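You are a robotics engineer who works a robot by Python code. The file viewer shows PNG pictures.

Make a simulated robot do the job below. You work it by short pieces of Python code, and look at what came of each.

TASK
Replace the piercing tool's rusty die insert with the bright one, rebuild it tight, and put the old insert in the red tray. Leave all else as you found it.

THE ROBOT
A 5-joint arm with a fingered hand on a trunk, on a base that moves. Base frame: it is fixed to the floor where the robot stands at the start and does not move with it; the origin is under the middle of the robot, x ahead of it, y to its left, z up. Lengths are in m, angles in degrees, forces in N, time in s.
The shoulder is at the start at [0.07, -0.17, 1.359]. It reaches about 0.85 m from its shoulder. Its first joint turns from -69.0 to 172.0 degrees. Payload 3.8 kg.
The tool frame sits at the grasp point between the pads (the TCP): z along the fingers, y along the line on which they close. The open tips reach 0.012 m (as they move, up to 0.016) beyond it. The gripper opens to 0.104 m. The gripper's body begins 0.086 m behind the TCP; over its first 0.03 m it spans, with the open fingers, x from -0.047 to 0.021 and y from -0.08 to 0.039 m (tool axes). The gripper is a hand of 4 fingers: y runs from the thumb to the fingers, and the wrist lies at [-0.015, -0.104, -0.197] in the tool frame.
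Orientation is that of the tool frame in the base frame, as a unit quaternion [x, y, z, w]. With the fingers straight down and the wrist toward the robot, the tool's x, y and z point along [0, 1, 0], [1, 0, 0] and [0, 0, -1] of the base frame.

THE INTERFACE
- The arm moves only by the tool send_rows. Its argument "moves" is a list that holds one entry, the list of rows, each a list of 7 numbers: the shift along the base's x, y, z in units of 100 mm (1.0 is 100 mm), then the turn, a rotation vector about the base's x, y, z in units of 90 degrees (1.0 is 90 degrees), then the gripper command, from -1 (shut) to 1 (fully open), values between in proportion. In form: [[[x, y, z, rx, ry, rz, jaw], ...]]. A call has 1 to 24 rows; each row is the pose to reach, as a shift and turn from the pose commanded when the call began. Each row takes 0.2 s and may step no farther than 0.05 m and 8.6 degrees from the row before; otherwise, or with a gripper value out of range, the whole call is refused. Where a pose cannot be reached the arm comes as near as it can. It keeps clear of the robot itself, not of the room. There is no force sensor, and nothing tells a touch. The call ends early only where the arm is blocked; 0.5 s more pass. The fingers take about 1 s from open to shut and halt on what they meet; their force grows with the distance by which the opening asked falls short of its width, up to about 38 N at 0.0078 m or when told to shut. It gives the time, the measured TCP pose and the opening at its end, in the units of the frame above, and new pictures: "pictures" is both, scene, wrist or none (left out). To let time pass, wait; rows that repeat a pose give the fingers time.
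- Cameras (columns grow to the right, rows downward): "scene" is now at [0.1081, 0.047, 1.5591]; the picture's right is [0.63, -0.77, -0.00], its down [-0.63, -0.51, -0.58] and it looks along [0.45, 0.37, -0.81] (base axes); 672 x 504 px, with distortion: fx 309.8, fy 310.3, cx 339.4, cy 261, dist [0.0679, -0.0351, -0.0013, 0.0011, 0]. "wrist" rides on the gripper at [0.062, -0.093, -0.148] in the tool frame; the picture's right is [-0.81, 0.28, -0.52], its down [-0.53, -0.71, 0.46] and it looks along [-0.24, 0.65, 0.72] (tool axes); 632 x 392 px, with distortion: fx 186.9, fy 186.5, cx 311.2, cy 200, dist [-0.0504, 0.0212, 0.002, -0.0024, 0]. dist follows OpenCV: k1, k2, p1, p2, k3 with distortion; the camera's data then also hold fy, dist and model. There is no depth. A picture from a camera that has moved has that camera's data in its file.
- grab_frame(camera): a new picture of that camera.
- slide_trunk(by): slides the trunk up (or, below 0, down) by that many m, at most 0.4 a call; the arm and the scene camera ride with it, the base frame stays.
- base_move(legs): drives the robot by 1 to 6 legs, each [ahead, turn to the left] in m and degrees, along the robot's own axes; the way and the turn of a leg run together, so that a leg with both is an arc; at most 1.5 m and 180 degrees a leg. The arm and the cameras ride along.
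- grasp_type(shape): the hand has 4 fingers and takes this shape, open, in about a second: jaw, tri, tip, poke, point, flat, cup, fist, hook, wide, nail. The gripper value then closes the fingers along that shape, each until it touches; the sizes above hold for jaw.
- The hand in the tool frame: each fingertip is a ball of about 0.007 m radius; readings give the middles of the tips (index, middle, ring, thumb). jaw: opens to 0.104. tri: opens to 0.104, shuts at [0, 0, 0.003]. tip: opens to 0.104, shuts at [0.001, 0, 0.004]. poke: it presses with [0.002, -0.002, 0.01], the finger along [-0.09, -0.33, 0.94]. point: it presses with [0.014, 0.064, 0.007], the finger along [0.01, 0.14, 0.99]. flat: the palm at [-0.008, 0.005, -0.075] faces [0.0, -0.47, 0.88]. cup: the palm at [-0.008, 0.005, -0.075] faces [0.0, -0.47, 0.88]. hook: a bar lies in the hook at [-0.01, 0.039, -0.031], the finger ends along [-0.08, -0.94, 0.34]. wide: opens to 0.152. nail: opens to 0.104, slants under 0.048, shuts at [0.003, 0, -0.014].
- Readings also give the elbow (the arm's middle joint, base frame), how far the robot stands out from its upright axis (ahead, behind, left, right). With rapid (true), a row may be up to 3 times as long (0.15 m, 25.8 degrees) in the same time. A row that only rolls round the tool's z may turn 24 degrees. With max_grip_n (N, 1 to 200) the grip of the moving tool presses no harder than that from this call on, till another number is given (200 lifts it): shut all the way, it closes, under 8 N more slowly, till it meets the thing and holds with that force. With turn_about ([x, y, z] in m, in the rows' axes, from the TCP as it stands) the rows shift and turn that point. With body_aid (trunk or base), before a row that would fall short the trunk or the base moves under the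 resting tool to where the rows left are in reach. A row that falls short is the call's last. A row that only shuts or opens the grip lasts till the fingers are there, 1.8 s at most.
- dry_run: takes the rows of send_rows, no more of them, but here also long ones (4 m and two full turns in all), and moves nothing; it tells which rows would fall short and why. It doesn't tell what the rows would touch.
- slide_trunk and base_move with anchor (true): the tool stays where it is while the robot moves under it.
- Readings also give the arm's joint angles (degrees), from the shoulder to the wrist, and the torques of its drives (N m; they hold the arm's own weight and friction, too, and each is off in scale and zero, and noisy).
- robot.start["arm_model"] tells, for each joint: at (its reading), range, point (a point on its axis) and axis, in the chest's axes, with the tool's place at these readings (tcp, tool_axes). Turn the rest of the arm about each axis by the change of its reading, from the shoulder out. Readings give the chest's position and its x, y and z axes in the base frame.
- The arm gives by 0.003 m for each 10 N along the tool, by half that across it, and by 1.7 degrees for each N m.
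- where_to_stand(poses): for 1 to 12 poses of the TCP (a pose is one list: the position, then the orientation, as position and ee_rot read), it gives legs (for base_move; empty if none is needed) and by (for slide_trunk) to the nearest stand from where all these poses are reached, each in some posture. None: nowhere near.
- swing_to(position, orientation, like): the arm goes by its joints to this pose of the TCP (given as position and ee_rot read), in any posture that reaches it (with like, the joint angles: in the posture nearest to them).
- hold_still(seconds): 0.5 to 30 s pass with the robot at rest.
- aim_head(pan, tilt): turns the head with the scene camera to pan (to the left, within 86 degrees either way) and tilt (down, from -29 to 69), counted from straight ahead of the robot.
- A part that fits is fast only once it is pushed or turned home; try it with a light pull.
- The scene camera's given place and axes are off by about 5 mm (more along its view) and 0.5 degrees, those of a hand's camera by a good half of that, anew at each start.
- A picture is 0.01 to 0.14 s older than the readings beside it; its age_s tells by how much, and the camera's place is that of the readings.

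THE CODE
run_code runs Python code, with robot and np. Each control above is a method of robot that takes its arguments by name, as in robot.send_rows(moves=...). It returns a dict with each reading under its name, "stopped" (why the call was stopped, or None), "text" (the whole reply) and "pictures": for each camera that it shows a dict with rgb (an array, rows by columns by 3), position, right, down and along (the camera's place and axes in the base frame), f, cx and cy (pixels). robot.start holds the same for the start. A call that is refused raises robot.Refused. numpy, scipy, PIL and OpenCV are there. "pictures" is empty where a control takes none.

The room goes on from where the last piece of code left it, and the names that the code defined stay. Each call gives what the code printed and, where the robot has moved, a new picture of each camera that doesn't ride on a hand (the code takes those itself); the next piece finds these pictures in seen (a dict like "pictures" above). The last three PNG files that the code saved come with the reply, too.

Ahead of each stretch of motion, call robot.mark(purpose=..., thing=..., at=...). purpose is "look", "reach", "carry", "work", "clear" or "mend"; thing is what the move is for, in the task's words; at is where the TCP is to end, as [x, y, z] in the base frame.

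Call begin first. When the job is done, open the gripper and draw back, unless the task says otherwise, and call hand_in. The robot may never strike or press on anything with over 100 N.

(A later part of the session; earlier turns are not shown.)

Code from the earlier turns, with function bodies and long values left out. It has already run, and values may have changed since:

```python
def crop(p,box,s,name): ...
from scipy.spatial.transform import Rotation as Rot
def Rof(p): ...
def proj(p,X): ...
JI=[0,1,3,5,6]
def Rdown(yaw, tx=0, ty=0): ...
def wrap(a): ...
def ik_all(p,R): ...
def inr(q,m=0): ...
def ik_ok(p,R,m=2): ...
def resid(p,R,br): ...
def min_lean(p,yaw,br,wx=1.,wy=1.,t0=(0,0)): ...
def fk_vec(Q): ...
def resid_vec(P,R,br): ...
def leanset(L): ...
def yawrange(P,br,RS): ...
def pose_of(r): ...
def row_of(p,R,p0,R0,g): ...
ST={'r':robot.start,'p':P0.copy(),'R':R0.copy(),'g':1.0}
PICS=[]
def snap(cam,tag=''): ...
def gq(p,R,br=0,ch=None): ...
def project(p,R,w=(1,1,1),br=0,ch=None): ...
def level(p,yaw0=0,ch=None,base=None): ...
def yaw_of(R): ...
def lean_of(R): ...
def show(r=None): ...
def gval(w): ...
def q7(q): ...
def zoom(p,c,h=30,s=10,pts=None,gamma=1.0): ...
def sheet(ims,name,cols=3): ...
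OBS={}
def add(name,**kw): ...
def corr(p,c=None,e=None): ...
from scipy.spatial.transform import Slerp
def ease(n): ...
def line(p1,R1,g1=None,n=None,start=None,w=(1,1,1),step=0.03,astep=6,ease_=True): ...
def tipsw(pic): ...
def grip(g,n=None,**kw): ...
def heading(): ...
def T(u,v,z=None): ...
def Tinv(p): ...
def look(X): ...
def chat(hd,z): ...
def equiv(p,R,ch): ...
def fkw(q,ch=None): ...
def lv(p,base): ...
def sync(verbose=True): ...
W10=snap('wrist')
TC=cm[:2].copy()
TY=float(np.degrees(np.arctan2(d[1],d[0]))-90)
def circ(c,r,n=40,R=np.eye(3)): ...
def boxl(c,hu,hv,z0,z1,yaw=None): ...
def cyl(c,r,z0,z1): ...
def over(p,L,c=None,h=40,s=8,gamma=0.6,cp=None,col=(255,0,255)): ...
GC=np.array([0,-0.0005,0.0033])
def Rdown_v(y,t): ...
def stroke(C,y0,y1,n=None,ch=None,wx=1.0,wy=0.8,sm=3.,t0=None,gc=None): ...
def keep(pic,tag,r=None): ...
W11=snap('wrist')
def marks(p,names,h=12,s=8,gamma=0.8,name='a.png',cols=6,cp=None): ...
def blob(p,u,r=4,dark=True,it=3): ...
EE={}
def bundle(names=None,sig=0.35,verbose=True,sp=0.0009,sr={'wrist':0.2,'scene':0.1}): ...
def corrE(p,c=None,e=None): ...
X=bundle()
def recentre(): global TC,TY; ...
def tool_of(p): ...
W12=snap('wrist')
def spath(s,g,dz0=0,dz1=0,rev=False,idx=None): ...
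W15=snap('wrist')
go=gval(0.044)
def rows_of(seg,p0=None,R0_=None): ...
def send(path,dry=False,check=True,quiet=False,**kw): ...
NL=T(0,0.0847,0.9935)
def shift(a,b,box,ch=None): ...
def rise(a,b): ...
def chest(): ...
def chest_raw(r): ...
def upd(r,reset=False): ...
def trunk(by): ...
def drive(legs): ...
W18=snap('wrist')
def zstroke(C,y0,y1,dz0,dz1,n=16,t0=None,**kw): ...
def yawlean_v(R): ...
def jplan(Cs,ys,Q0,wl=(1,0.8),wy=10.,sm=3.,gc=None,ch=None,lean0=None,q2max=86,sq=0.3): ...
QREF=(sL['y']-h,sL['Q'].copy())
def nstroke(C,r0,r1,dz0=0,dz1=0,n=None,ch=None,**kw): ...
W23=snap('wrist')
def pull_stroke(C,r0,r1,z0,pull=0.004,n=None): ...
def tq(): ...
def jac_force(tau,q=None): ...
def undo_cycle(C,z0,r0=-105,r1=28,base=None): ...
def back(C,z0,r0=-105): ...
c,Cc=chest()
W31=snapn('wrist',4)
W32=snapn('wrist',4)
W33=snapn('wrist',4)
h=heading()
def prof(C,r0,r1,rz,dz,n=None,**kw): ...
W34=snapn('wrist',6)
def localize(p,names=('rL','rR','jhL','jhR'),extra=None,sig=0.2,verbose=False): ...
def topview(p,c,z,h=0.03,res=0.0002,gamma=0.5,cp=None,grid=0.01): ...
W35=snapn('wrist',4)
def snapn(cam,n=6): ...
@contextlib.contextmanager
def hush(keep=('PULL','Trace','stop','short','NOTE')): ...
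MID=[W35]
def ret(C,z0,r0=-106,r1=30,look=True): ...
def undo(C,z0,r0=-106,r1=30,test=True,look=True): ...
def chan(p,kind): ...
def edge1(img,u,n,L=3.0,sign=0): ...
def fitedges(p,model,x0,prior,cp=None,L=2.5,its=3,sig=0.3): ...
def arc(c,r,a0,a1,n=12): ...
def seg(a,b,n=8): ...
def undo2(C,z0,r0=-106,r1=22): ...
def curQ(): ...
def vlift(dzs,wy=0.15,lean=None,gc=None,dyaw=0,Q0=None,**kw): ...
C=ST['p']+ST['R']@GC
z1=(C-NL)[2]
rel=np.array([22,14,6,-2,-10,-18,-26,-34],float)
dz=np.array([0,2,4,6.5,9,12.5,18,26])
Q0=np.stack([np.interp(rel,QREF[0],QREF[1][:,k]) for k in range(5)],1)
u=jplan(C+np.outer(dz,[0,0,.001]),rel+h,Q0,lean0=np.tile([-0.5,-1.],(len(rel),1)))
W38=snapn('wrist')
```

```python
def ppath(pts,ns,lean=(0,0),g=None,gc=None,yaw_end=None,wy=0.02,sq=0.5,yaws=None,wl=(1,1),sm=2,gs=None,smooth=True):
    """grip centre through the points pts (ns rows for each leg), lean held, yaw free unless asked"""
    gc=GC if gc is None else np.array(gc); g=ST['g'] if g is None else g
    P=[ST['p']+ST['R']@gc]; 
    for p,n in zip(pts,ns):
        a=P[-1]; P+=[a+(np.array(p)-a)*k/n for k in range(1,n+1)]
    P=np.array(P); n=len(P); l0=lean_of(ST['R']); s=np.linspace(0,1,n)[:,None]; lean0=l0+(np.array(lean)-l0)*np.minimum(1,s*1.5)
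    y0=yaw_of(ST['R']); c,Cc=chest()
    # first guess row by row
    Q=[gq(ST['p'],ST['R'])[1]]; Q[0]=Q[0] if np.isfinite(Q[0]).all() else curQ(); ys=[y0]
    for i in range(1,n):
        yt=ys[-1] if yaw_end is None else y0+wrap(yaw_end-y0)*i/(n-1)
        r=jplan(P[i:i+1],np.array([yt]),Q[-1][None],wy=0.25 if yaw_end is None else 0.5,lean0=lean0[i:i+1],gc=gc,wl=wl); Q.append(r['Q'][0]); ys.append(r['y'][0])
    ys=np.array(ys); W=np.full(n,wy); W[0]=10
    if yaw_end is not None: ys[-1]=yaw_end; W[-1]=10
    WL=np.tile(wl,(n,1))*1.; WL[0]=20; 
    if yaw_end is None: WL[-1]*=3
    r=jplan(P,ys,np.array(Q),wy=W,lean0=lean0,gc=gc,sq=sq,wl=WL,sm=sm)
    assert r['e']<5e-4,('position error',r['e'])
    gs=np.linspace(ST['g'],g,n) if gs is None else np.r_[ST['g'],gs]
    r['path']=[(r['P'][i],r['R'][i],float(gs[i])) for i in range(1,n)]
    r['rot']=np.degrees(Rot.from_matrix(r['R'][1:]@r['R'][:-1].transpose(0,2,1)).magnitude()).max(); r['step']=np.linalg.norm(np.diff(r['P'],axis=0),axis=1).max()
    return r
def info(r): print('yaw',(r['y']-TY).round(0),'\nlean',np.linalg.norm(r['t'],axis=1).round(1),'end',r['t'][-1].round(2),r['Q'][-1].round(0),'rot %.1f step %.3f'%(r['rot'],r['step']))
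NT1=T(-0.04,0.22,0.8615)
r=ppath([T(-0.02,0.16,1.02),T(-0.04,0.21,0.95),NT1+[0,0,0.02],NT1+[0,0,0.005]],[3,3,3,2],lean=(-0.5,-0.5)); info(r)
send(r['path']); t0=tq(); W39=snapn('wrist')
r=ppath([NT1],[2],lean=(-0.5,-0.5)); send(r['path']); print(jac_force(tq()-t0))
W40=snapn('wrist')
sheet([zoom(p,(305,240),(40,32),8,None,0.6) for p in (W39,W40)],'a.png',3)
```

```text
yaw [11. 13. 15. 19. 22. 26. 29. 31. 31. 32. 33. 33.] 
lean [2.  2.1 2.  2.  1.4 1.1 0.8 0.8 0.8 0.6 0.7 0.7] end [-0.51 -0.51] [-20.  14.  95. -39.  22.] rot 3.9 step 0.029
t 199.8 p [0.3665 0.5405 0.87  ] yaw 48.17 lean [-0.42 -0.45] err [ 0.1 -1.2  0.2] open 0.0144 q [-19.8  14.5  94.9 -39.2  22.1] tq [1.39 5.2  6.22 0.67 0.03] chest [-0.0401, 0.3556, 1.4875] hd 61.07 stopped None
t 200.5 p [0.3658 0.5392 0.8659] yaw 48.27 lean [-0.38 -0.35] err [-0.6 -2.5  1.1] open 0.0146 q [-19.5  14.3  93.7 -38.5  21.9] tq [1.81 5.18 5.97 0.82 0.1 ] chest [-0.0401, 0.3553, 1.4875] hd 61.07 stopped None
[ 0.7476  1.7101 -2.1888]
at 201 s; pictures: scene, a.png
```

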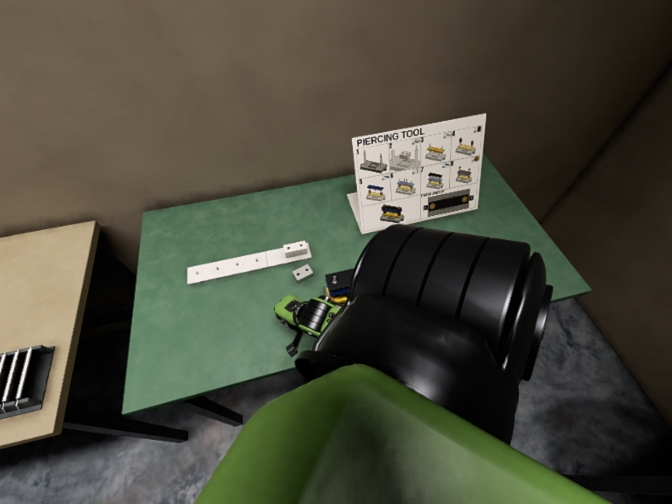

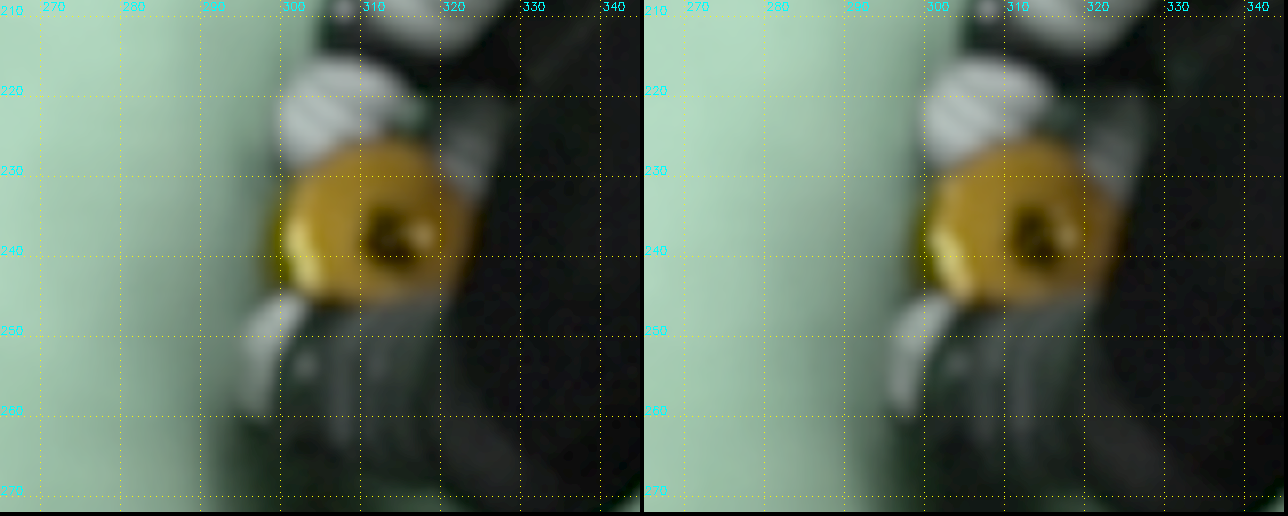

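```python
t1=tq()
r=ppath([NT1-[0,0,0.002]],[1],lean=(-0.5,-0.5)); send(r['path']); print(jac_force(tq()-(t0+t1)/2))
W41=snapn('wrist'); print(shift(W39,W41,(300,226,322,245)),ST['r']['fingertips'])
```

```text
t 201.1 p [0.3649 0.5407 0.8641] yaw 48.27 lean [-0.38 -0.35] err [-1.5 -1.   1.3] open 0.0146 q [-19.4  14.2  93.3 -38.1  21.8] tq [2.07 5.77 5.78 0.81 0.12] chest [-0.0401, 0.3552, 1.4875] hd 61.07 stopped None
[ 1.5933  1.0425 -1.9077]
[0.39 0.14] [[0.0087, 0.0113, 0.0035], [-0.0093, 0.0144, 0.0031], [-0.0247, -0.0044, -0.0661], [0.0012, -0.0183, 0.0025]]
at 201 s; pictures: scene
```

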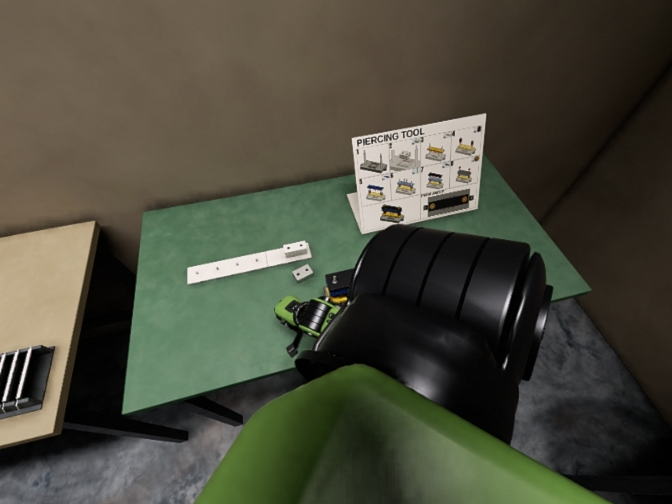

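```python
robot.mark(purpose='clear',thing='left nut of the piercing tool',at=T(-0.03,0.19,1.03).tolist())
grip(go); W42=snapn('wrist')
r=ppath([NT1+[0,0,0.035],T(-0.04,0.2,0.98),T(-0.02,0.15,1.035)],[2,3,2]); info(r); send(r['path'])
W43=snapn('wrist')
sheet([zoom(p,(305,240),(40,32),8,None,0.6) for p in (W41,W42)],'a.png',3); crop(W43,(0,0,632,392),2,'b.png')
c,Cc=chest(); NR=T(0,-0.0847,0.9935)
for hd in (28,29,30,31,32):
    ch=(c,Rot.from_euler('z',TY+hd,degrees=True).as_matrix())
    for dz in (0,0.008):
        s=nstroke(NR,-115,20,dz,dz,ch=ch); print(hd,dz,(ch[1].T@(NR-c)).round(3),np.linalg.norm(s['t'],axis=1).round(0).astype(int),s['Q'][0,3].round(),s['Q'][-1,1].round())
```

```text
t 202.5 p [0.3651 0.5406 0.8643] yaw 48.27 lean [-0.38 -0.35] err [-1.3 -1.1  1.5] open 0.0426 q [-19.4  14.2  93.3 -38.1  21.8] tq [1.08 5.51 5.93 0.67 0.1 ] chest [-0.0402, 0.3552, 1.4875] hd 61.07 stopped None
[[0.0091, 0.0285, 0.0055], [-0.009, 0.0291, 0.0035], [-0.0253, -0.0069, -0.0556], [0.001, -0.0296, 0.003]]
yaw [33. 32. 31. 30. 28. 24. 18.  9.] 
lean [0.7 0.6 0.3 0.3 0.1 0.5 0.3 0.1] end [-0.05 -0.05] [-29.  38. 131. -76.  63.] rot 8.9 step 0.039
Traceback (most recent call last):
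  File "code65", line 4, in <module>
    r=ppath([NT1+[0,0,0.035],T(-0.04,0.2,0.98),T(-0.02,0.15,1.035)],[2,3,2]); info(r); send(r['path'])
                                                                                       ~~~~^^^^^^^^^^^
  File "code40", line 12, in send
    r=robot.send_rows(moves=[rows_of(seg)],**kw)
Refused: row 7 steps farther than a row can; nothing moved
at 203 s; pictures: scene
```

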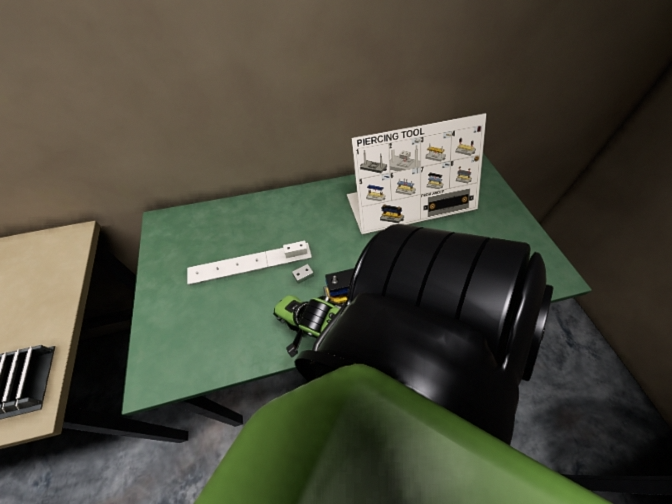

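```python
def split(path):
    out=[];prev=(ST['p'],ST['R'],ST['g'])
    for p,R,g in path:
        k=int(np.ceil(max(np.linalg.norm(p-prev[0])/0.049,np.degrees(Rot.from_matrix(R@prev[1].T).magnitude())/8.5,1e-9)))
        sl=Slerp([0,1],Rot.from_matrix([prev[1],R]))
        out+=[(prev[0]+(p-prev[0])*j/k,sl(j/k).as_matrix(),prev[2]+(g-prev[2])*j/k) for j in range(1,k)]+[(p,R,g)]; prev=(p,R,g)
    return out
_send=send
def send(path,**kw): return _send(split(path),**kw)
r=ppath([NT1+[0,0,0.035],T(-0.04,0.2,0.98),T(-0.02,0.15,1.035)],[2,3,3]); send(r['path'])
W43=snapn('wrist')
sheet([zoom(p,(305,240),(40,32),8,None,0.6) for p in (W41,W42)],'a.png',3); crop(W43,(0,0,632,392),2,'b.png')
c,Cc=chest(); NR=T(0,-0.0847,0.9935)
for hd in (26,28,29,30,31,32):
    ch=(c,Rot.from_euler('z',TY+hd,degrees=True).as_matrix())
    for dz in (0,0.008):
        s=nstroke(NR,-115,20,dz,dz,ch=ch); print(hd,dz,(ch[1].T@(NR-c)).round(3),np.linalg.norm(s['t'],axis=1).round(0).astype(int),s['Q'][0,3].round(),s['Q'][-1,1].round())
```

```text
t 204.6 p [0.4034 0.4784 1.0396] yaw 24.08 lean [0.19 0.29] err [-1.3 -1.1  1.3] open 0.0428 q [-29.7  38.2 131.  -76.4  63.9] tq [ 0.73  8.54  5.14  0.28 -0.01] chest [-0.04, 0.3553, 1.4875] hd 61.07 stopped None
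26 0 [ 0.33  -0.423 -0.493] [ 2  3  3  2  2  1  1  1  2  3  4  5  6  7  8  9 11 13] -112.0 66.0
26 0.008 [ 0.33  -0.423 -0.493] [ 2  2  2  2  1  1  0  2  3  4  5  5  5  6  6  7  9 11] -113.0 70.0
28 0 [ 0.315 -0.434 -0.493] [0 1 1 1 0 0 1 2 3 3 3 4 4 4 4 5 6 9] -112.0 71.0
28 0.008 [ 0.315 -0.434 -0.493] [1 0 0 0 0 1 2 2 3 3 3 3 3 2 2 3 4 6] -113.0 77.0
29 0 [ 0.307 -0.439 -0.493] [1 0 0 0 0 1 2 2 3 3 3 3 2 2 2 3 4 6] -112.0 74.0
29 0.008 [ 0.307 -0.439 -0.493] [1 1 1 1 1 2 2 3 3 3 3 2 1 1 2 2 2 3] -113.0 81.0
30 0 [ 0.3   -0.445 -0.493] [2 1 1 1 1 2 2 2 3 2 2 1 1 1 2 2 3 4] -111.0 77.0
30 0.008 [ 0.3   -0.445 -0.493] [2 2 2 2 2 2 3 3 3 3 2 1 1 3 4 5 5 4] -113.0 85.0
31 0 [ 0.292 -0.45  -0.493] [3 2 2 2 2 2 2 2 2 2 1 1 2 3 4 4 4 3] -111.0 81.0
31 0.008 [ 0.292 -0.45  -0.493] [ 3  3  2  2  3  3  3  3  3  3  2  3  4  6  8 10 13 15] -113.0 86.0
32 0 [ 0.284 -0.455 -0.493] [4 3 3 3 3 3 3 3 2 1 0 2 3 5 7 7 6 4] -111.0 85.0
32 0.008 [ 0.284 -0.455 -0.493] [ 4  4  3  3  3  3  3  3  3  3  3  4  6  9 11 14 17 20] -112.0 86.0
at 205 s; pictures: scene, a.png, b.png
```

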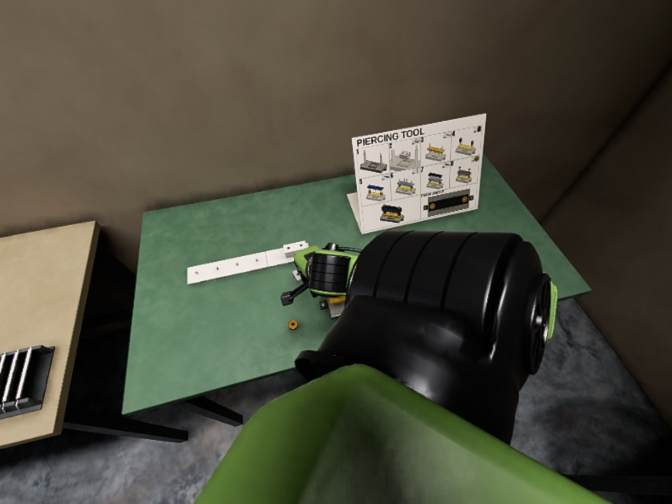

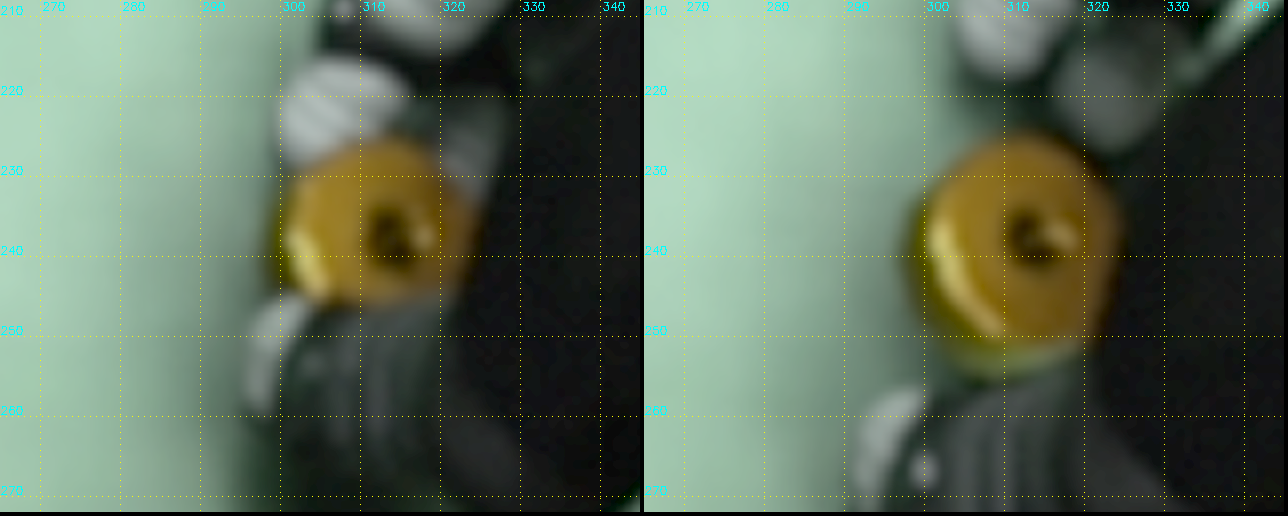

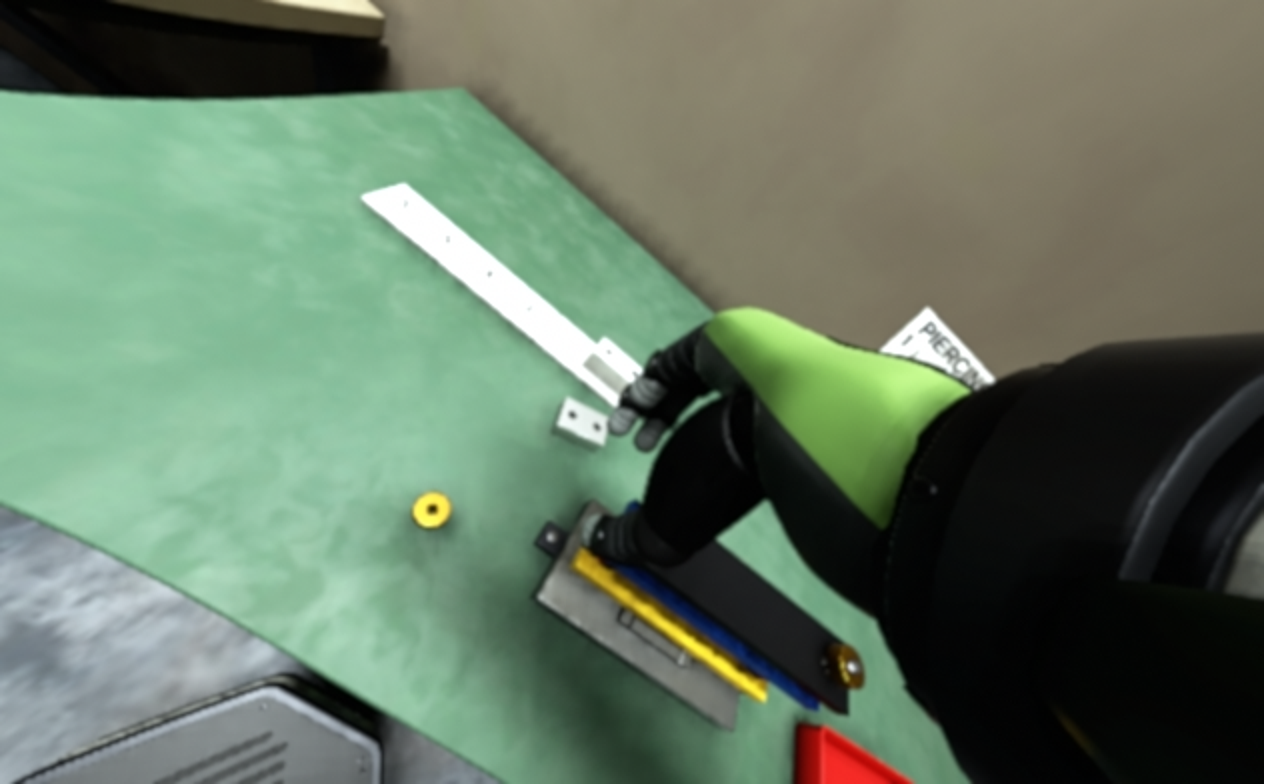

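```python
robot.mark(purpose='reach',thing='right nut of the piercing tool',at=(NR+[0,0,0.003]).tolist())
S43=snapn('scene')
drive([[0,(TY+29.5-heading())/1.015]]); h=heading(); print(h-TY,Tinv(chest()[0]))
s=nstroke(NR,-112,22,0,0); print(np.linalg.norm(s['t'],axis=1).round(1),s['Q'][0],s['Q'][-1])
r=ppath([NR+[0,0,0.024]],[8],yaw_end=h-108,g=go); info(r); send(r['path'])
W44=snapn('wrist')
L=cyl(T(0,-.0847),.0135,.985,.999)+boxl(TC,.024,.104,.971,.983)
sheet([over(W44,L,NR,(45,40),10,0.55)],'a.png'); crop(W44,(0,0,632,392),2,'b.png')
```

```text
t 206.1 p [0.4212 0.3537 1.0384] yaw 8.44 lean [0.24 0.1 ] err [-1.1 -0.6  0.1] open 0.0428 q [-29.5  38.  130.9 -76.5  63.4] tq [0.7  9.18 5.19 0.5  0.1 ] chest [-0.04, 0.3557, 1.4875] hd 45.28 stopped None
sync shift [-2.5 -0.4  0.3] spread [0.4 0.3 0.8] meas-cmd [ 1.3 -0.2 -0.3] rot [ 0.1   0.28 -0.19]
29.611904870828667 [-0.4812  0.151   1.4872]
[1.1 0.7 0.6 0.7 1.1 1.5 2.  2.4 2.6 2.5 2.1 1.7 1.3 1.5 2.  2.6 3.7 5.7] [ -11.2586   35.0233  105.5532 -109.6661  114.3126] [-53.3911  76.135   99.2147   1.2756  56.1246]
yaw [ -7. -11. -16. -22. -30. -39. -51. -64. -78.] 
lean [0.1 0.2 0.2 0.2 0.2 0.1 0.3 1.  2.5] end [-2.44  0.34] [ -13.   37.  111. -112.  112.] rot 14.4 step 0.015
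t 208.9 p [0.4886 0.2598 1.0222] yaw -62.83 lean [-2.39  0.6 ] err [1.5 1.4 1.4] open 0.0428 q [ -12.3   37.2  110.6 -111.7  112.1] tq [ 2.54 11.38  4.85 -0.07  0.07] chest [-0.0398, 0.3555, 1.4875] hd 45.32 stopped None
at 209 s; pictures: scene, a.png, b.png
```

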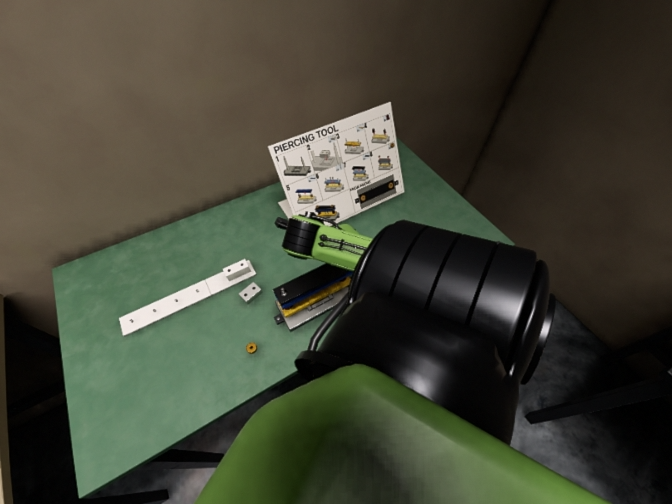

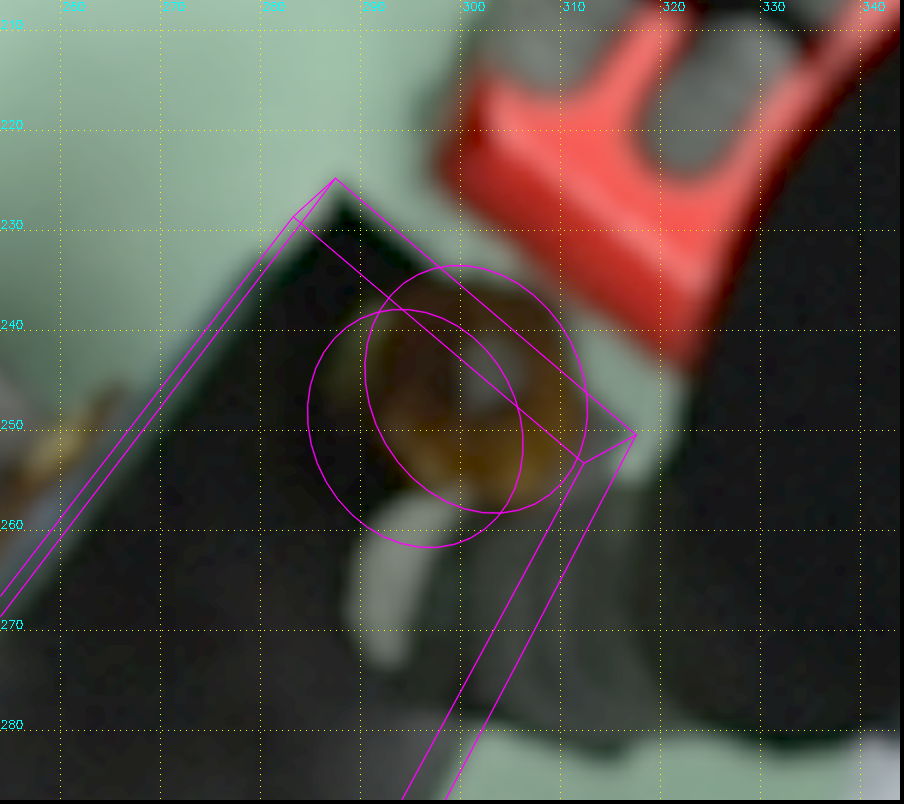

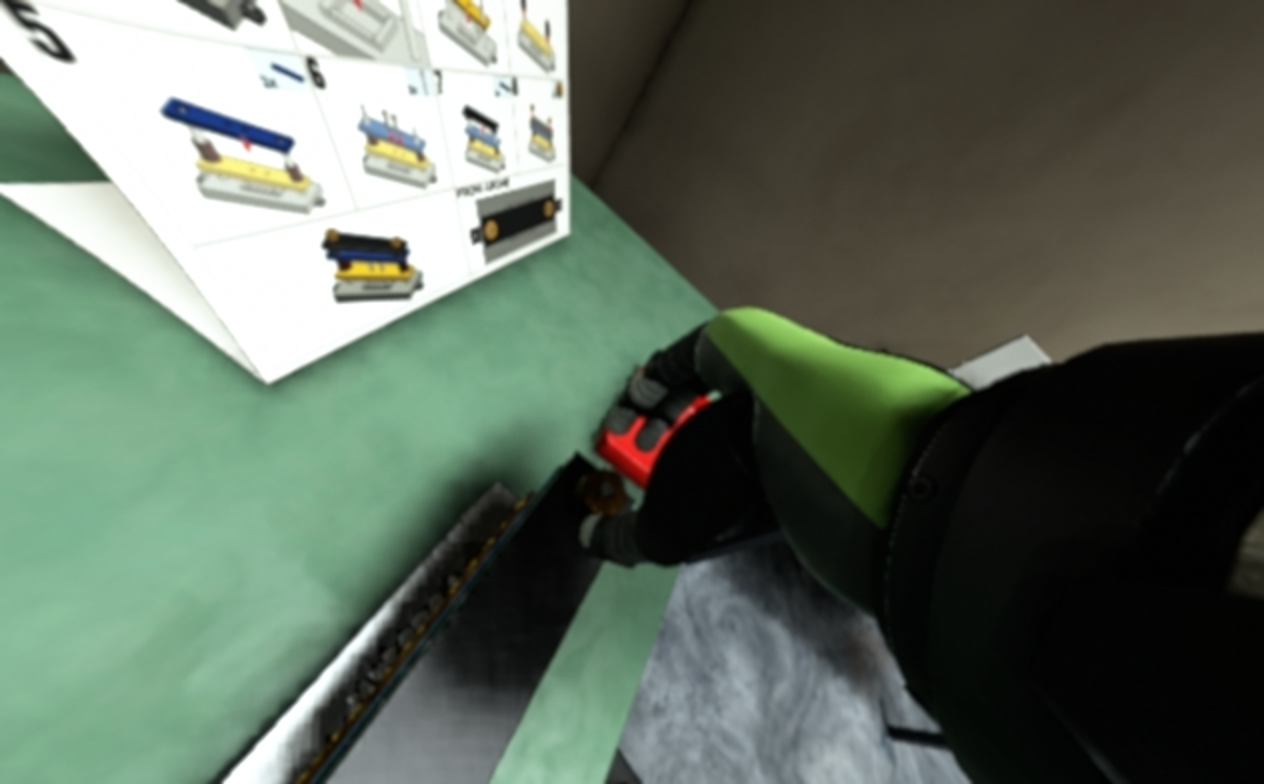

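```python
sync()
R0_,R1_=-113,20
s=nstroke(NR,R0_,R1_,0,0.0005)
send(line(s['P'][0],s['R'][0],n=3))
W45=snapn('wrist')
robot.mark(purpose='work',thing='right nut of the piercing tool',at=s['P'][-1].tolist())
grip(-1,30); pth=spath(s,-1)
send(pth); print(ST['r']['fingertips'])
W46=snapn('wrist'); grip(go); W47=snapn('wrist')
sheet([over(p,L,NR,(35,30),8,0.55) for p in (W45,W46,W47)],'a.png')
```

```text
sync shift [-0.1  0.1 -0. ] spread [0.1 0.5 0.6] meas-cmd [1.6 1.3 1.4] rot [ 0.16 -0.21 -0.11]
t 210.0 p [0.4885 0.2583 0.9956] yaw -67.85 lean [-1.21  0.23] err [ 1.4 -0.  -1.2] open 0.0428 q [ -10.6   34.9  104.9 -110.2  115. ] tq [ 2.83 10.89  4.31 -0.07  0.2 ] chest [-0.04, 0.3552, 1.4875] hd 45.32 stopped None
t 211.7 p [0.4893 0.2592 0.9957] yaw -67.86 lean [-1.03  0.5 ] err [ 2.2  0.9 -1.1] open 0.0149 q [ -10.6   34.9  104.9 -109.9  115.1] tq [ 1.71 10.58  3.71 -1.34 -0.06] chest [-0.0397, 0.3549, 1.4863] hd 45.34 stopped None
[[0.009, 0.0098, 0.0029], [-0.0097, 0.0156, 0.0036], [-0.0256, -0.0071, -0.0614], [0.0043, -0.0154, 0.0017]]
t 215.7 p [0.4958 0.262  0.9978] yaw 65.00 lean [-2.47 -4.27] err [8.9 2.9 0.5] open 0.0001 q [-53.1  77.   99.4  -0.1  59. ] tq [-7.84  5.17  2.93  1.31  0.35] chest [-0.0343, 0.3566, 1.4881] hd 45.35 stopped None
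[[0.0084, 0.0087, 0.0054], [-0.0098, -0.0042, 0.0001], [-0.0261, -0.0039, -0.0647], [0.0163, 0.0107, -0.0053]]
t 220.8 p [0.4851 0.2691 1.0064] yaw 65.11 lean [-2.29 -3.48] err [-1.8 10.   9.1] open 0.0494 q [-53.6  78.1 100.8  -0.8  60.5] tq [-5.8   5.96 -5.32 -2.62 -0.51] chest [-0.0448, 0.3578, 1.4884] hd 45.32 stopped None
[[0.0091, 0.0286, 0.004], [-0.0069, 0.029, 0.0038], [-0.0252, -0.007, -0.0549], [0.0018, -0.0178, -0.0034]]
at 221 s; pictures: scene, a.png
```

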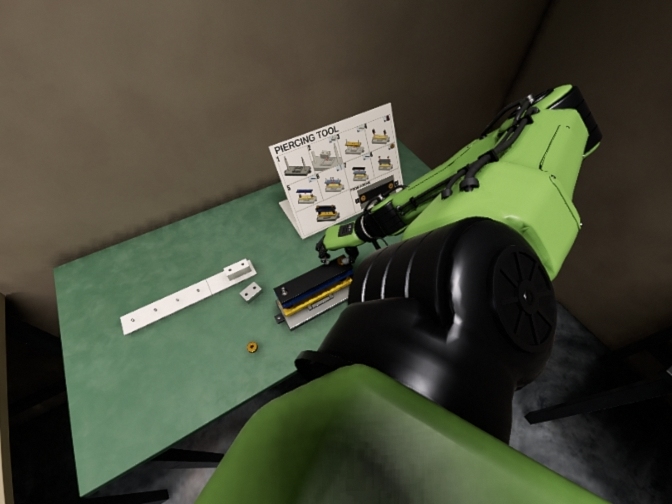

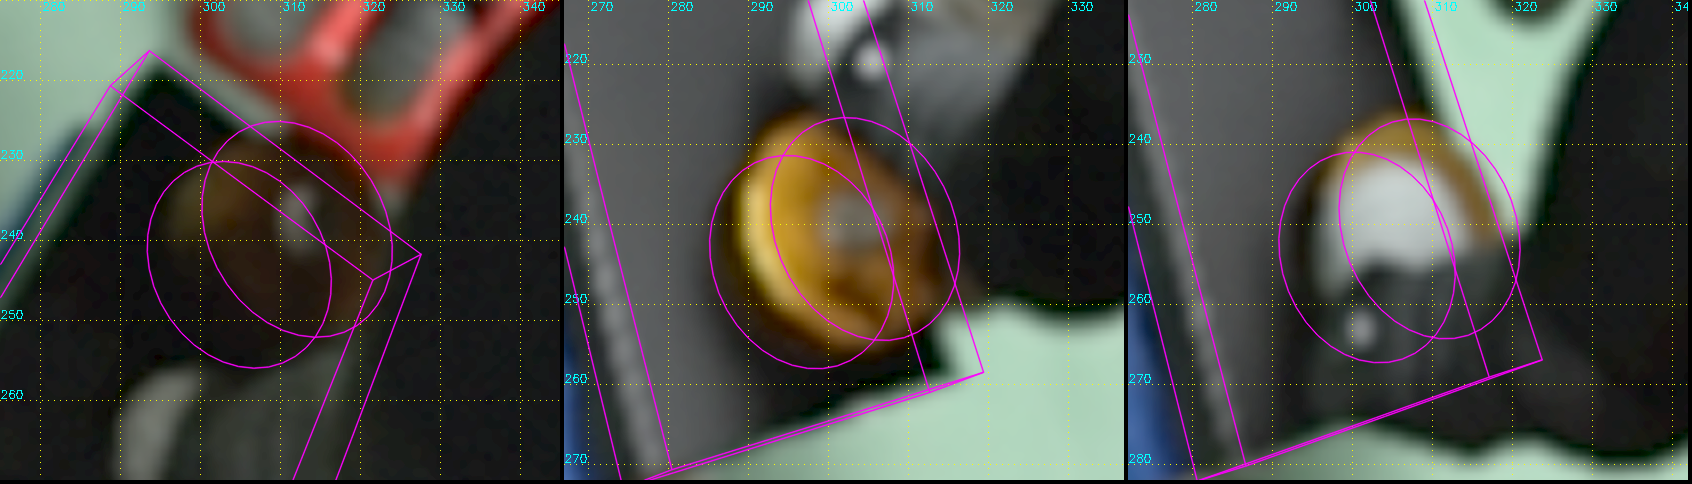

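```python
robot.mark(purpose='mend',thing='right nut of the piercing tool',at=(NR+[0,0,0.025]).tolist())
s=prof(NR,-12,20,[-12,4,12,20],[0.026,0.021,0.012,0.0005],n=5); print(np.c_[s['y']-h,s['t'],s['Q']].round(1))
send(spath(s,go,rev=True)); print(ST['r']['fingertips'])
W48=snapn('wrist')
sheet([over(W48,L,NR,(45,40),10,0.55)],'a.png'); crop(W48,(0,0,632,392),2,'b.png')
```

```text
[[-11.9   3.5  -7.9 -56.7  84.7 115.7 -38.6  89.9]
 [ -4.    4.9  -9.8 -57.2  85.7 114.5 -34.5  83.1]
 [  3.9   5.9 -11.6 -57.3  85.8 113.4 -30.6  75.5]
 [ 12.    4.5 -11.4 -55.5  81.5 110.  -22.5  64.6]
 [ 20.    0.9 -11.6 -53.2  75.6 105.3 -12.3  52.7]]
t 222.2 p [0.4894 0.2613 1.0002] yaw 63.29 lean [-0.58 -5.4 ] err [0. 0. 0.] open 0.0442 q [-53.9  78.  102.2  -5.5  60.5] tq [ 1.71 10.82  2.2   0.37  0.08] chest [-0.0407, 0.3551, 1.4865] hd 45.32 stopped None
time: 222.2
position: [0.4894, 0.2613, 1.0002]
ee_rot: [0.231, 0.972, -0.006, 0.047]
opening: 0.0442
shape: tri
fingertips: [[0.0091, 0.0286, 0.004], [-0.0069, 0.029, 0.0038], [-0.0252, -0.007, -0.0549], [0.0, -0.0291, 0.0027]]
joint angles: [-53.9, 78.0, 0.0, 102.2, 0.0, -5.5, 60.5]
joint torques: [1.71, 10.82, -1.0, 2.2, -0.09, 0.37, 0.08]
elbow: [0.3374, 0.0233, 1.4191]
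out of reach, approached as far as the arm can: row 1 (row 1: the arm can't take that pose from this posture; short by 0.005 m and 3.0 degrees)
joints allow a turn about the tool's z of: [0.0, 0.0]
trunk travel left (down, up): [-0.939, 0.001]
robot x, y, heading: [-0.044, 0.3548, 45.2]
stands out: [0.37, 0.272, 0.309, 0.566]
chest position: [-0.0407, 0.3551, 1.4865]
chest axes: [[0.7032, 0.711, 0.0001], [-0.711, 0.7032, 0.0002], [0.0001, -0.0002, 1.0]]
head pan, tilt: [-60.5, 57.4]
sync shift [-1.6 -1.2 -2.2] spread [0.8 0.6 0.2] meas-cmd [1.6 1.2 2.2] rot [0. 0. 0.]
Traceback (most recent call last):
  File "code69", line 4, in <module>
    send(spath(s,go,rev=True)); print(ST['r']['fingertips'])
    ~~~~^^^^^^^^^^^^^^^^^^^^^^
  File "code66", line 10, in send
    def send(path,**kw): return _send(split(path),**kw)
                                ~~~~~^^^^^^^^^^^^^^^^^^
  File "code40", line 16, in send
    if bad: print(r['text']); sync(); raise RuntimeError('stopped')
                                      ^^^^^^^^^^^^^^^^^^^^^^^^^^^^^
RuntimeError: stopped
at 222 s; pictures: scene
```

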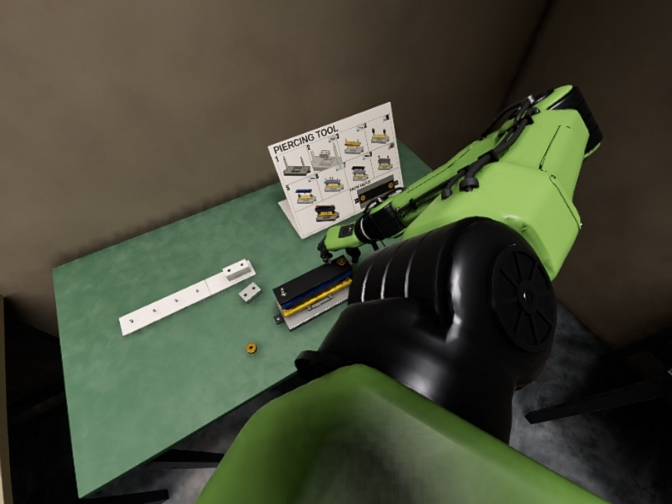

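```python
W48=snapn('wrist')
rr=yaw_of(ST['R'])-h
s=nstroke(NR,R0_,rr,0,0.001); pth=spath(s,go,rev=True)
send(pth[:7]); W49=snapn('wrist'); send(pth[7:]); W50=snapn('wrist')
L=cyl(T(0,-.0847),.0135,.985,.999)+cyl(T(0,-.0847),.004,.999,1.002)
sheet([over(p,L,NR,(22,22),12,0.45) for p in (W48,W49,W50)],'a.png')
for p in (W45,W48,W49,W50): print(((tool_of(p)[0]-p['cmd'][0])*1000).round(1),((p['tcp'][0]-p['cmd'][0])*1000).round(1))
```

```text
t 224.6 p [0.487  0.2602 0.9972] yaw 9.34 lean [-2.42 -0.2 ] err [-0.3  1.4 -0.2] open 0.044 q [-43.4  60.7 114.2 -49.6  87.4] tq [ 0.32 11.44  3.25  0.14  0.13] chest [-0.0408, 0.3552, 1.4865] hd 45.32 stopped None
t 227.2 p [0.4882 0.2589 0.9965] yaw -68.10 lean [-0.83  0.07] err [ 1.1  0.6 -0.3] open 0.044 q [ -10.2   34.6  104.8 -110.5  114.8] tq [ 3.25 11.02  4.61 -0.14  0.05] chest [-0.0408, 0.3549, 1.4865] hd 45.32 stopped None
[ 1. -1. -0.] [ 1.4 -0.  -1.2]
[0.7 1.  1.2] [1.6 1.2 2.2]
[-0.6  0.7  0.7] [-0.3  1.4 -0.2]
[-0.2  2.6 -0.3] [ 1.1  0.6 -0.3]
at 227 s; pictures: scene, a.png
```

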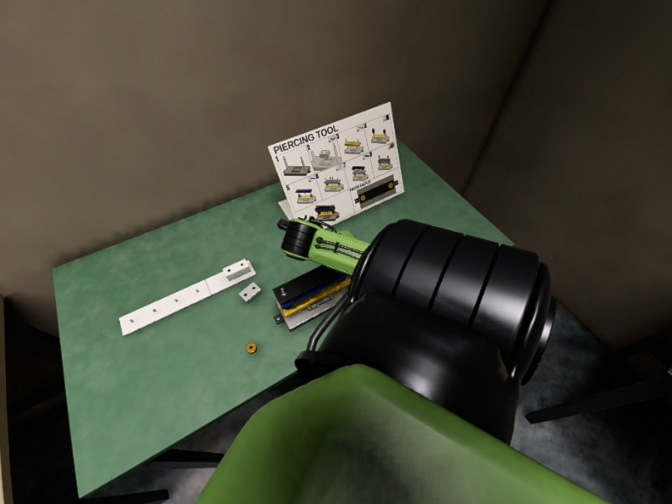

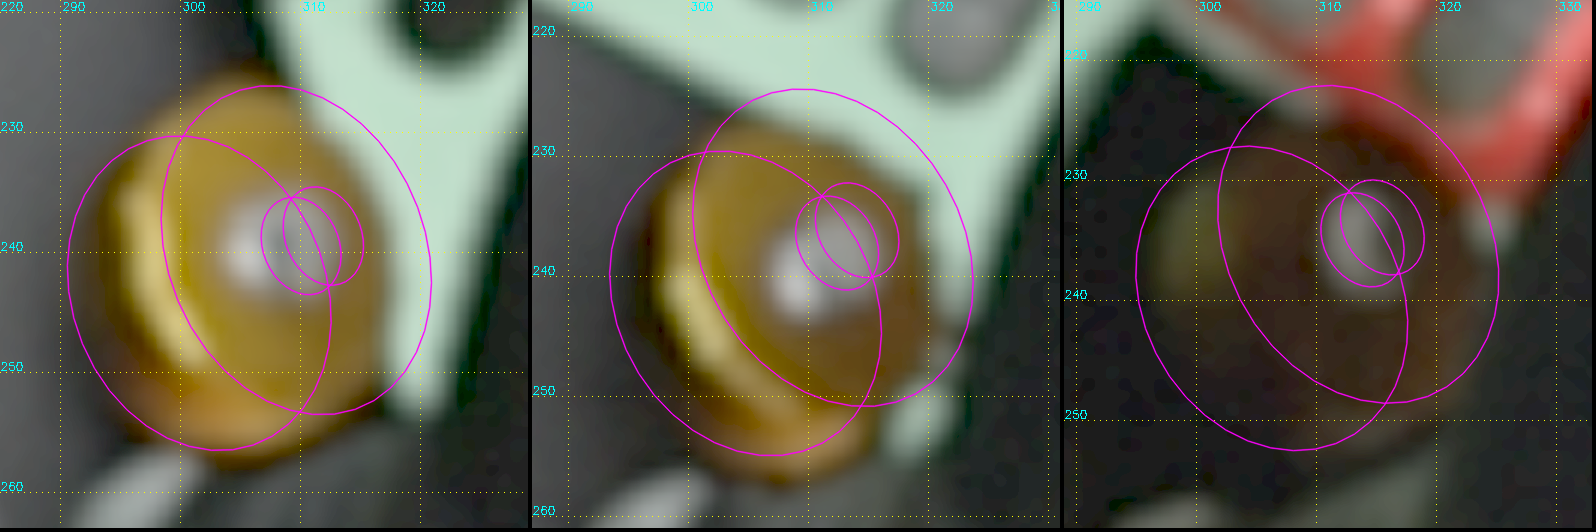

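```python
for p in (W15,W18,W23,W31,W35,MID[-1],W38,W43):
    ob=localize(p,('rL','rR','jhL','jhR','boltL'),verbose=True)
def studv(p,v,z=1.0,h=14,s=14,gamma=0.6):
    return zoom(p,proj(corrE(p),T(0,v,z))[0],h,s,proj(corrE(p),T(0,v,z)),gamma)
sheet([studv(p,.0847) for p in (W11,W15,W18,W31,W33,W35)]+[studv(p,-.0847) for p in (W10,W38,W43,W44,W48,W49)],'a.png',3)
```

```text
27 ['rL', 'rR', 'jhR'] [ 1.7 -4.2 -0.2] [-0.14 -0.02 -0.03] [-0.9 -0.9 -0.   0.2  1.6  0.6]
30 ['rL', 'jhL', 'jhR', 'boltL'] [ 0.6 -0.3  3.3] [ 0.05 -0.44 -0.15] [ 3.2 -1.4 -2.6  2.2  2.5  2.5 -0.1 -0.3]
35 ['jhL', 'jhR', 'boltL'] [ 0.4  0.  -0.5] [-0.04  0.    0.4 ] [-0.   0.  -1.1 -0.5  1.3  0.4]
48 ['jhL', 'jhR', 'boltL'] [-0.5  4.6 -2.4] [-0.01  0.31 -0.03] [-2.6 -0.  -0.1  2.4  3.2 -1.8]
61 ['rL', 'rR', 'jhL', 'jhR', 'boltL'] [ 1.1  0.  -0.1] [-0.02 -0.03 -0.16] [-0.   0.1  0.2 -0.  -0.1  0.1  0.  -0.  -0.  -0.2]
68 ['rL', 'rR', 'jhL', 'jhR', 'boltL'] [ 1.1 -0.9 -1.2] [-0.13  0.08 -0.16] [ 0.2  0.  -1.2  1.6 -0.1 -0.   0.1 -0.   0.1 -0.1]
71 ['rL', 'jhL', 'jhR', 'boltL'] [ 2.4 -1.4  0. ] [-0.09 -0.07 -0.11] [ 0.   0.  -0.   0.1  0.1  0.   0.  -0.1]
76 ['jhL', 'jhR', 'boltL'] [ 1.2 -1.2 -0.1] [-0.14 -0.02  0.04] [ 0.1  0.2 -0.6 -0.   0.6 -0.1]
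at 227 s; pictures: a.png
```

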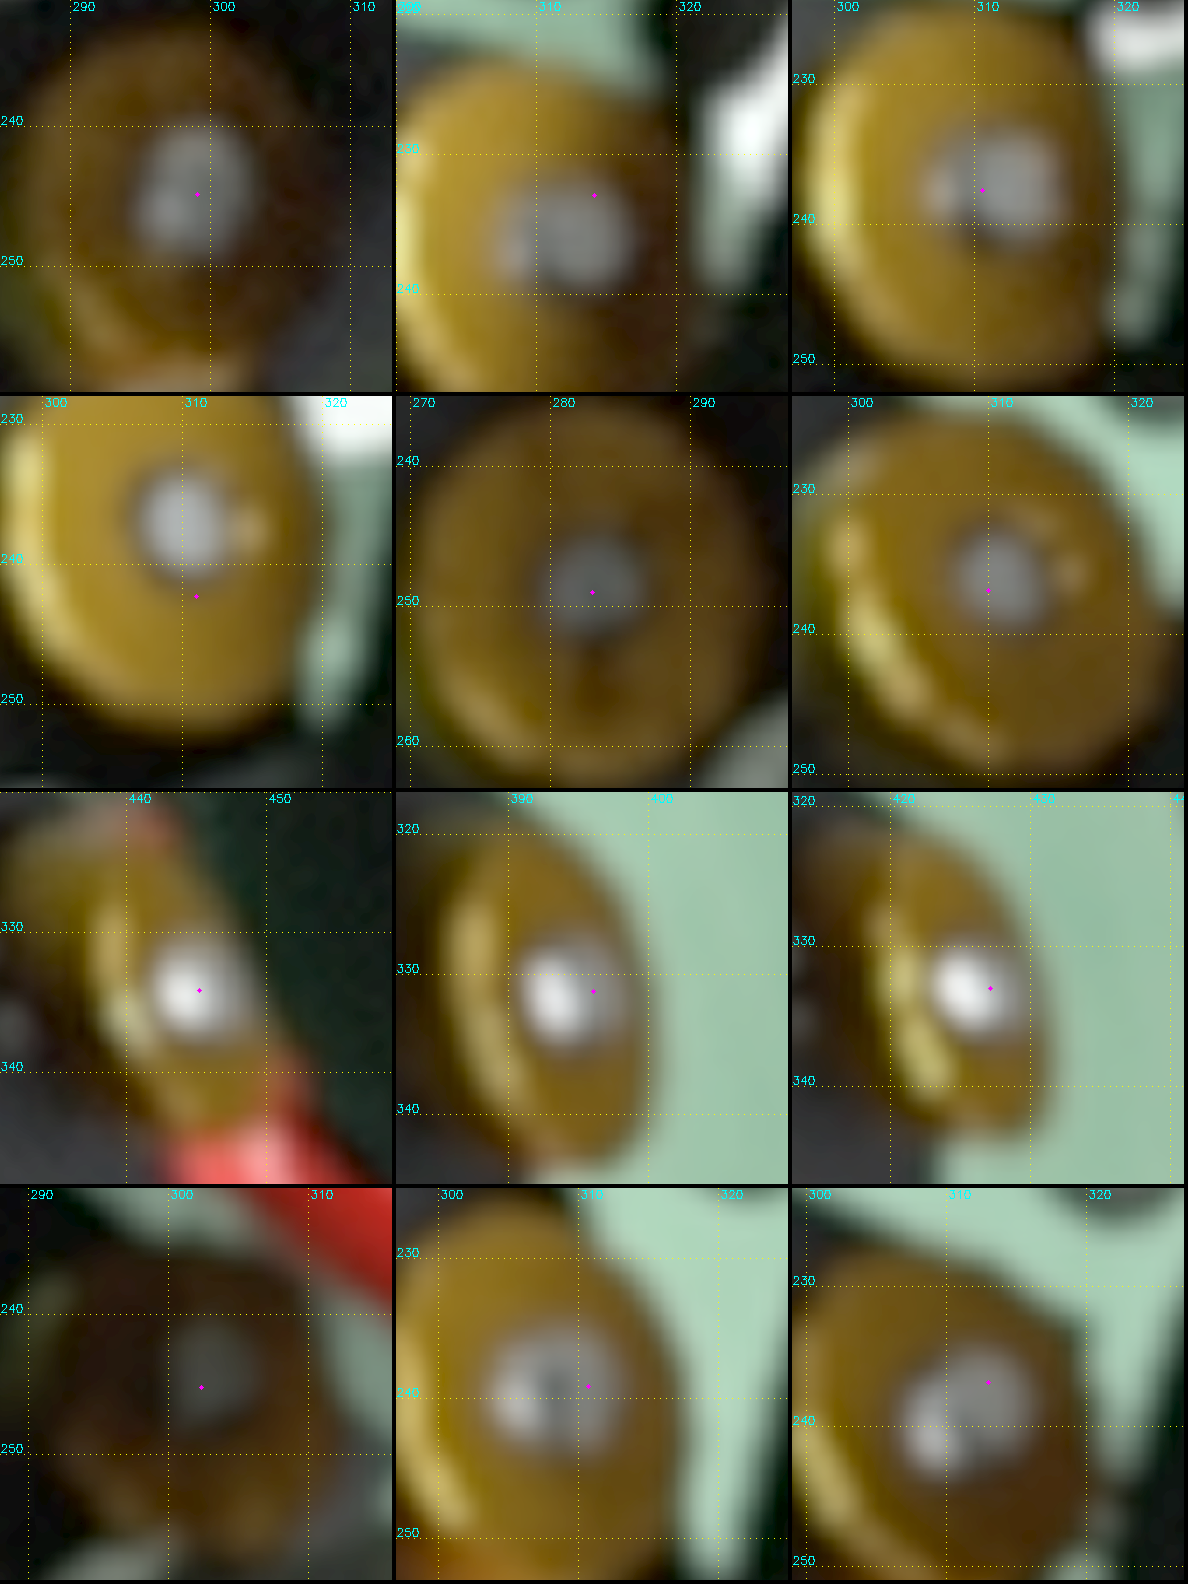

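```python
wp=[p for p in PICS if p['cam']=='wrist']
CAM_T=np.mean([p['tcp'][1].T@(p['position']-p['tcp'][0]) for p in wp],0); CAM_R=Rot.from_matrix([Rof(p)@p['tcp'][1] for p in wp]).mean().as_matrix(); print(CAM_T)
D=np.array([np.r_[tool_of(p)[0]-p['cmd'][0],p['tcp'][0]-p['cmd'][0]] for p in wp if 'cmd' in p and np.linalg.norm(p['tcp'][0]-p['cmd'][0])<0.003])*1000
print(len(D),D.mean(0).round(2),D.std(0).round(2),[np.cov(D[:,k],D[:,k+3])[0,1].round(2) for k in range(3)])
def fuse(p,wc=0.4):
    if 'raw' not in p: p['raw']={k:np.array(p[k]) for k in ('position','right','down','along')}
    q=dict(p);q.update(p['raw']); a=tool_of(q); b=p['tcp']; L=[a,b];w=[(1-wc)*0.4,(1-wc)*0.6]
    if 'cmd' in p and wc>0 and np.linalg.norm((a[0]+b[0])/2-p['cmd'][0])<0.003: L.append(p['cmd']);w.append(wc)
    w=np.array(w)/sum(w); P=sum(wi*l[0] for wi,l in zip(w,L)); R=Rot.from_matrix([a[1],b[1]]).mean().as_matrix()
    p['tool']=(P,R); p['position']=P+R@CAM_T; p['right'],p['down'],p['along']=CAM_R@R.T; return p
for p in wp: fuse(p)
EE.clear()
OBS['sL']={};OBS['sR']={}
add('sL',W11=(299.6,243.6),W15=(313.0,235.9),W18=(312.7,237.2),W31=(310.2,236.9),W33=(283.2,248.3),W35=(310.8,236.0),W10=(361.5,343.9))
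add('sR',W44=(303.6,243.8),W48=(310.0,239.6),W49=(312.5,238.0),W38=(396,331.3),W43=(427,333),W10=(446,333.8),W45=(313.3,237),W50=(314,234.8))
for p in (W12,W33,W35,W32,W34,W38,W43):
    ob=localize(p,('rL','rR','jhL','jhR'),verbose=True)
    for n,u in ob.items():
        if np.linalg.norm(proj(corrE(p),X[n])[0]-u)<0.5: OBS[n][p['i']]=u
EE.clear()
X=bundle(sp=0.0006,sr={'wrist':0.12,'scene':0.1},verbose=False)
for k in ('sL','sR','nL','nR','kBL','kBR','bFL','bBL','bBR','rL','rR','j1','j4','stFR'): print(k,Tinv(X[k]))
```

```text
[ 0.062  -0.0926 -0.1485]
53 [-0.45  0.06 -0.09 -0.34 -0.06 -0.09] [1.04 1.01 1.12 0.94 0.94 1.05] [np.float64(0.68), np.float64(0.53), np.float64(0.77)]
24 ['rL', 'rR', 'jhL', 'jhR'] [-0.7 -0.1  0.7] [ 0.03 -0.04  0.04] [-0.1  0.   0.2 -0.2  0.   0.2  0.  -0. ]
50 ['rL', 'rR', 'jhL', 'jhR'] [-0.5 -1.1  0.3] [-0.02 -0.02 -0.03] [-0.1 -0.   0.2 -0.1  0.1  0.1 -0.   0. ]
61 ['rL', 'rR', 'jhL', 'jhR'] [ 0.6 -1.2  0.2] [-0.05 -0.06 -0.13] [ 0.   0.1  0.1 -0.  -0.   0.1  0.  -0.1]
49 ['rL', 'rR', 'jhL', 'jhR'] [-0.4 -0.2  0.4] [ 0.01 -0.02  0.  ] [-0.1 -0.   0.2 -0.1  0.   0.1 -0.  -0. ]
60 ['rL', 'rR', 'jhL', 'jhR'] [ 0.2 -0.2  0.7] [ 0.03 -0.09 -0.02] [-0.1 -0.   0.1 -0.1  0.1  0.  -0.   0.1]
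71 ['rL', 'rR', 'jhL', 'jhR'] [ 0.6 -1.6  0.1] [-0.07 -0.05 -0.15] [-0.1  0.   0.1  0.1 -0.  -0.   0.1 -0.1]
76 ['jhL', 'jhR'] [-0.2 -0.6 -0.4] [-0.06  0.06 -0.02] [ 0.7  0.3 -3.9 -0.1]
scene [-1.8  0.5 -2.9] [ 0.07  0.28 -0.12] sd [2.  2.1 1.8] [0.14 0.13 0.09]
wrist [-0.1 -1.8 -1.4] [-0.05  0.    0.23] sd [1.1 0.9 1.5] [0.1  0.08 0.08]
rms 0.1714784472139324 max 1.1195456222933444
sL [-0.0003  0.085   1.0024]
sR [-0.0008 -0.0857  1.0011]
nL [-0.0006  0.0849  1.0003]
nR [-0.0007 -0.0847  1.0002]
kBL [0.0241 0.1041 0.9841]
kBR [ 0.0221 -0.1042  0.9826]
bFL [-0.049   0.1098  0.8724]
bBL [0.0482 0.1088 0.8709]
bBR [ 0.0475 -0.1087  0.8713]
rL [0.1996 0.1841 0.8913]
rR [0.1994 0.1442 0.8916]
j1 [0.1237 0.1895 0.8741]
j4 [0.0875 0.1796 0.8742]
stFR [0.1687 0.1194 0.8584]
at 227 s; pictures: none, as the robot has not moved
```

```python
cm=(X['sL']+X['sR'])/2; d=X['sL']-X['sR']; TC=cm[:2].copy(); TY=float(np.degrees(np.arctan2(d[1],d[0]))-90); print(TC,TY,np.linalg.norm(d))
HS=0.0852
L=cyl(T(0,-HS),.013,.984,.9965)+cyl(T(0,-HS),.0038,.9965,1.0015)
L2=cyl(T(0,HS),.013,.984,.9965)+cyl(T(0,HS),.0038,.9965,1.0015)
sheet([over(p,L,None,(20,20),10,0.45,cp=corrE(p)) for p in (W48,W49,W38,W43,W10)]+[over(p,L2,None,(20,20),10,0.45,cp=corrE(p)) for p in (W12,W15,W10,W11)],'a.png')
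```

```text
[0.4636 0.3398] 15.504157940108712 0.17071214091664055
at 227 s; pictures: a.png
```

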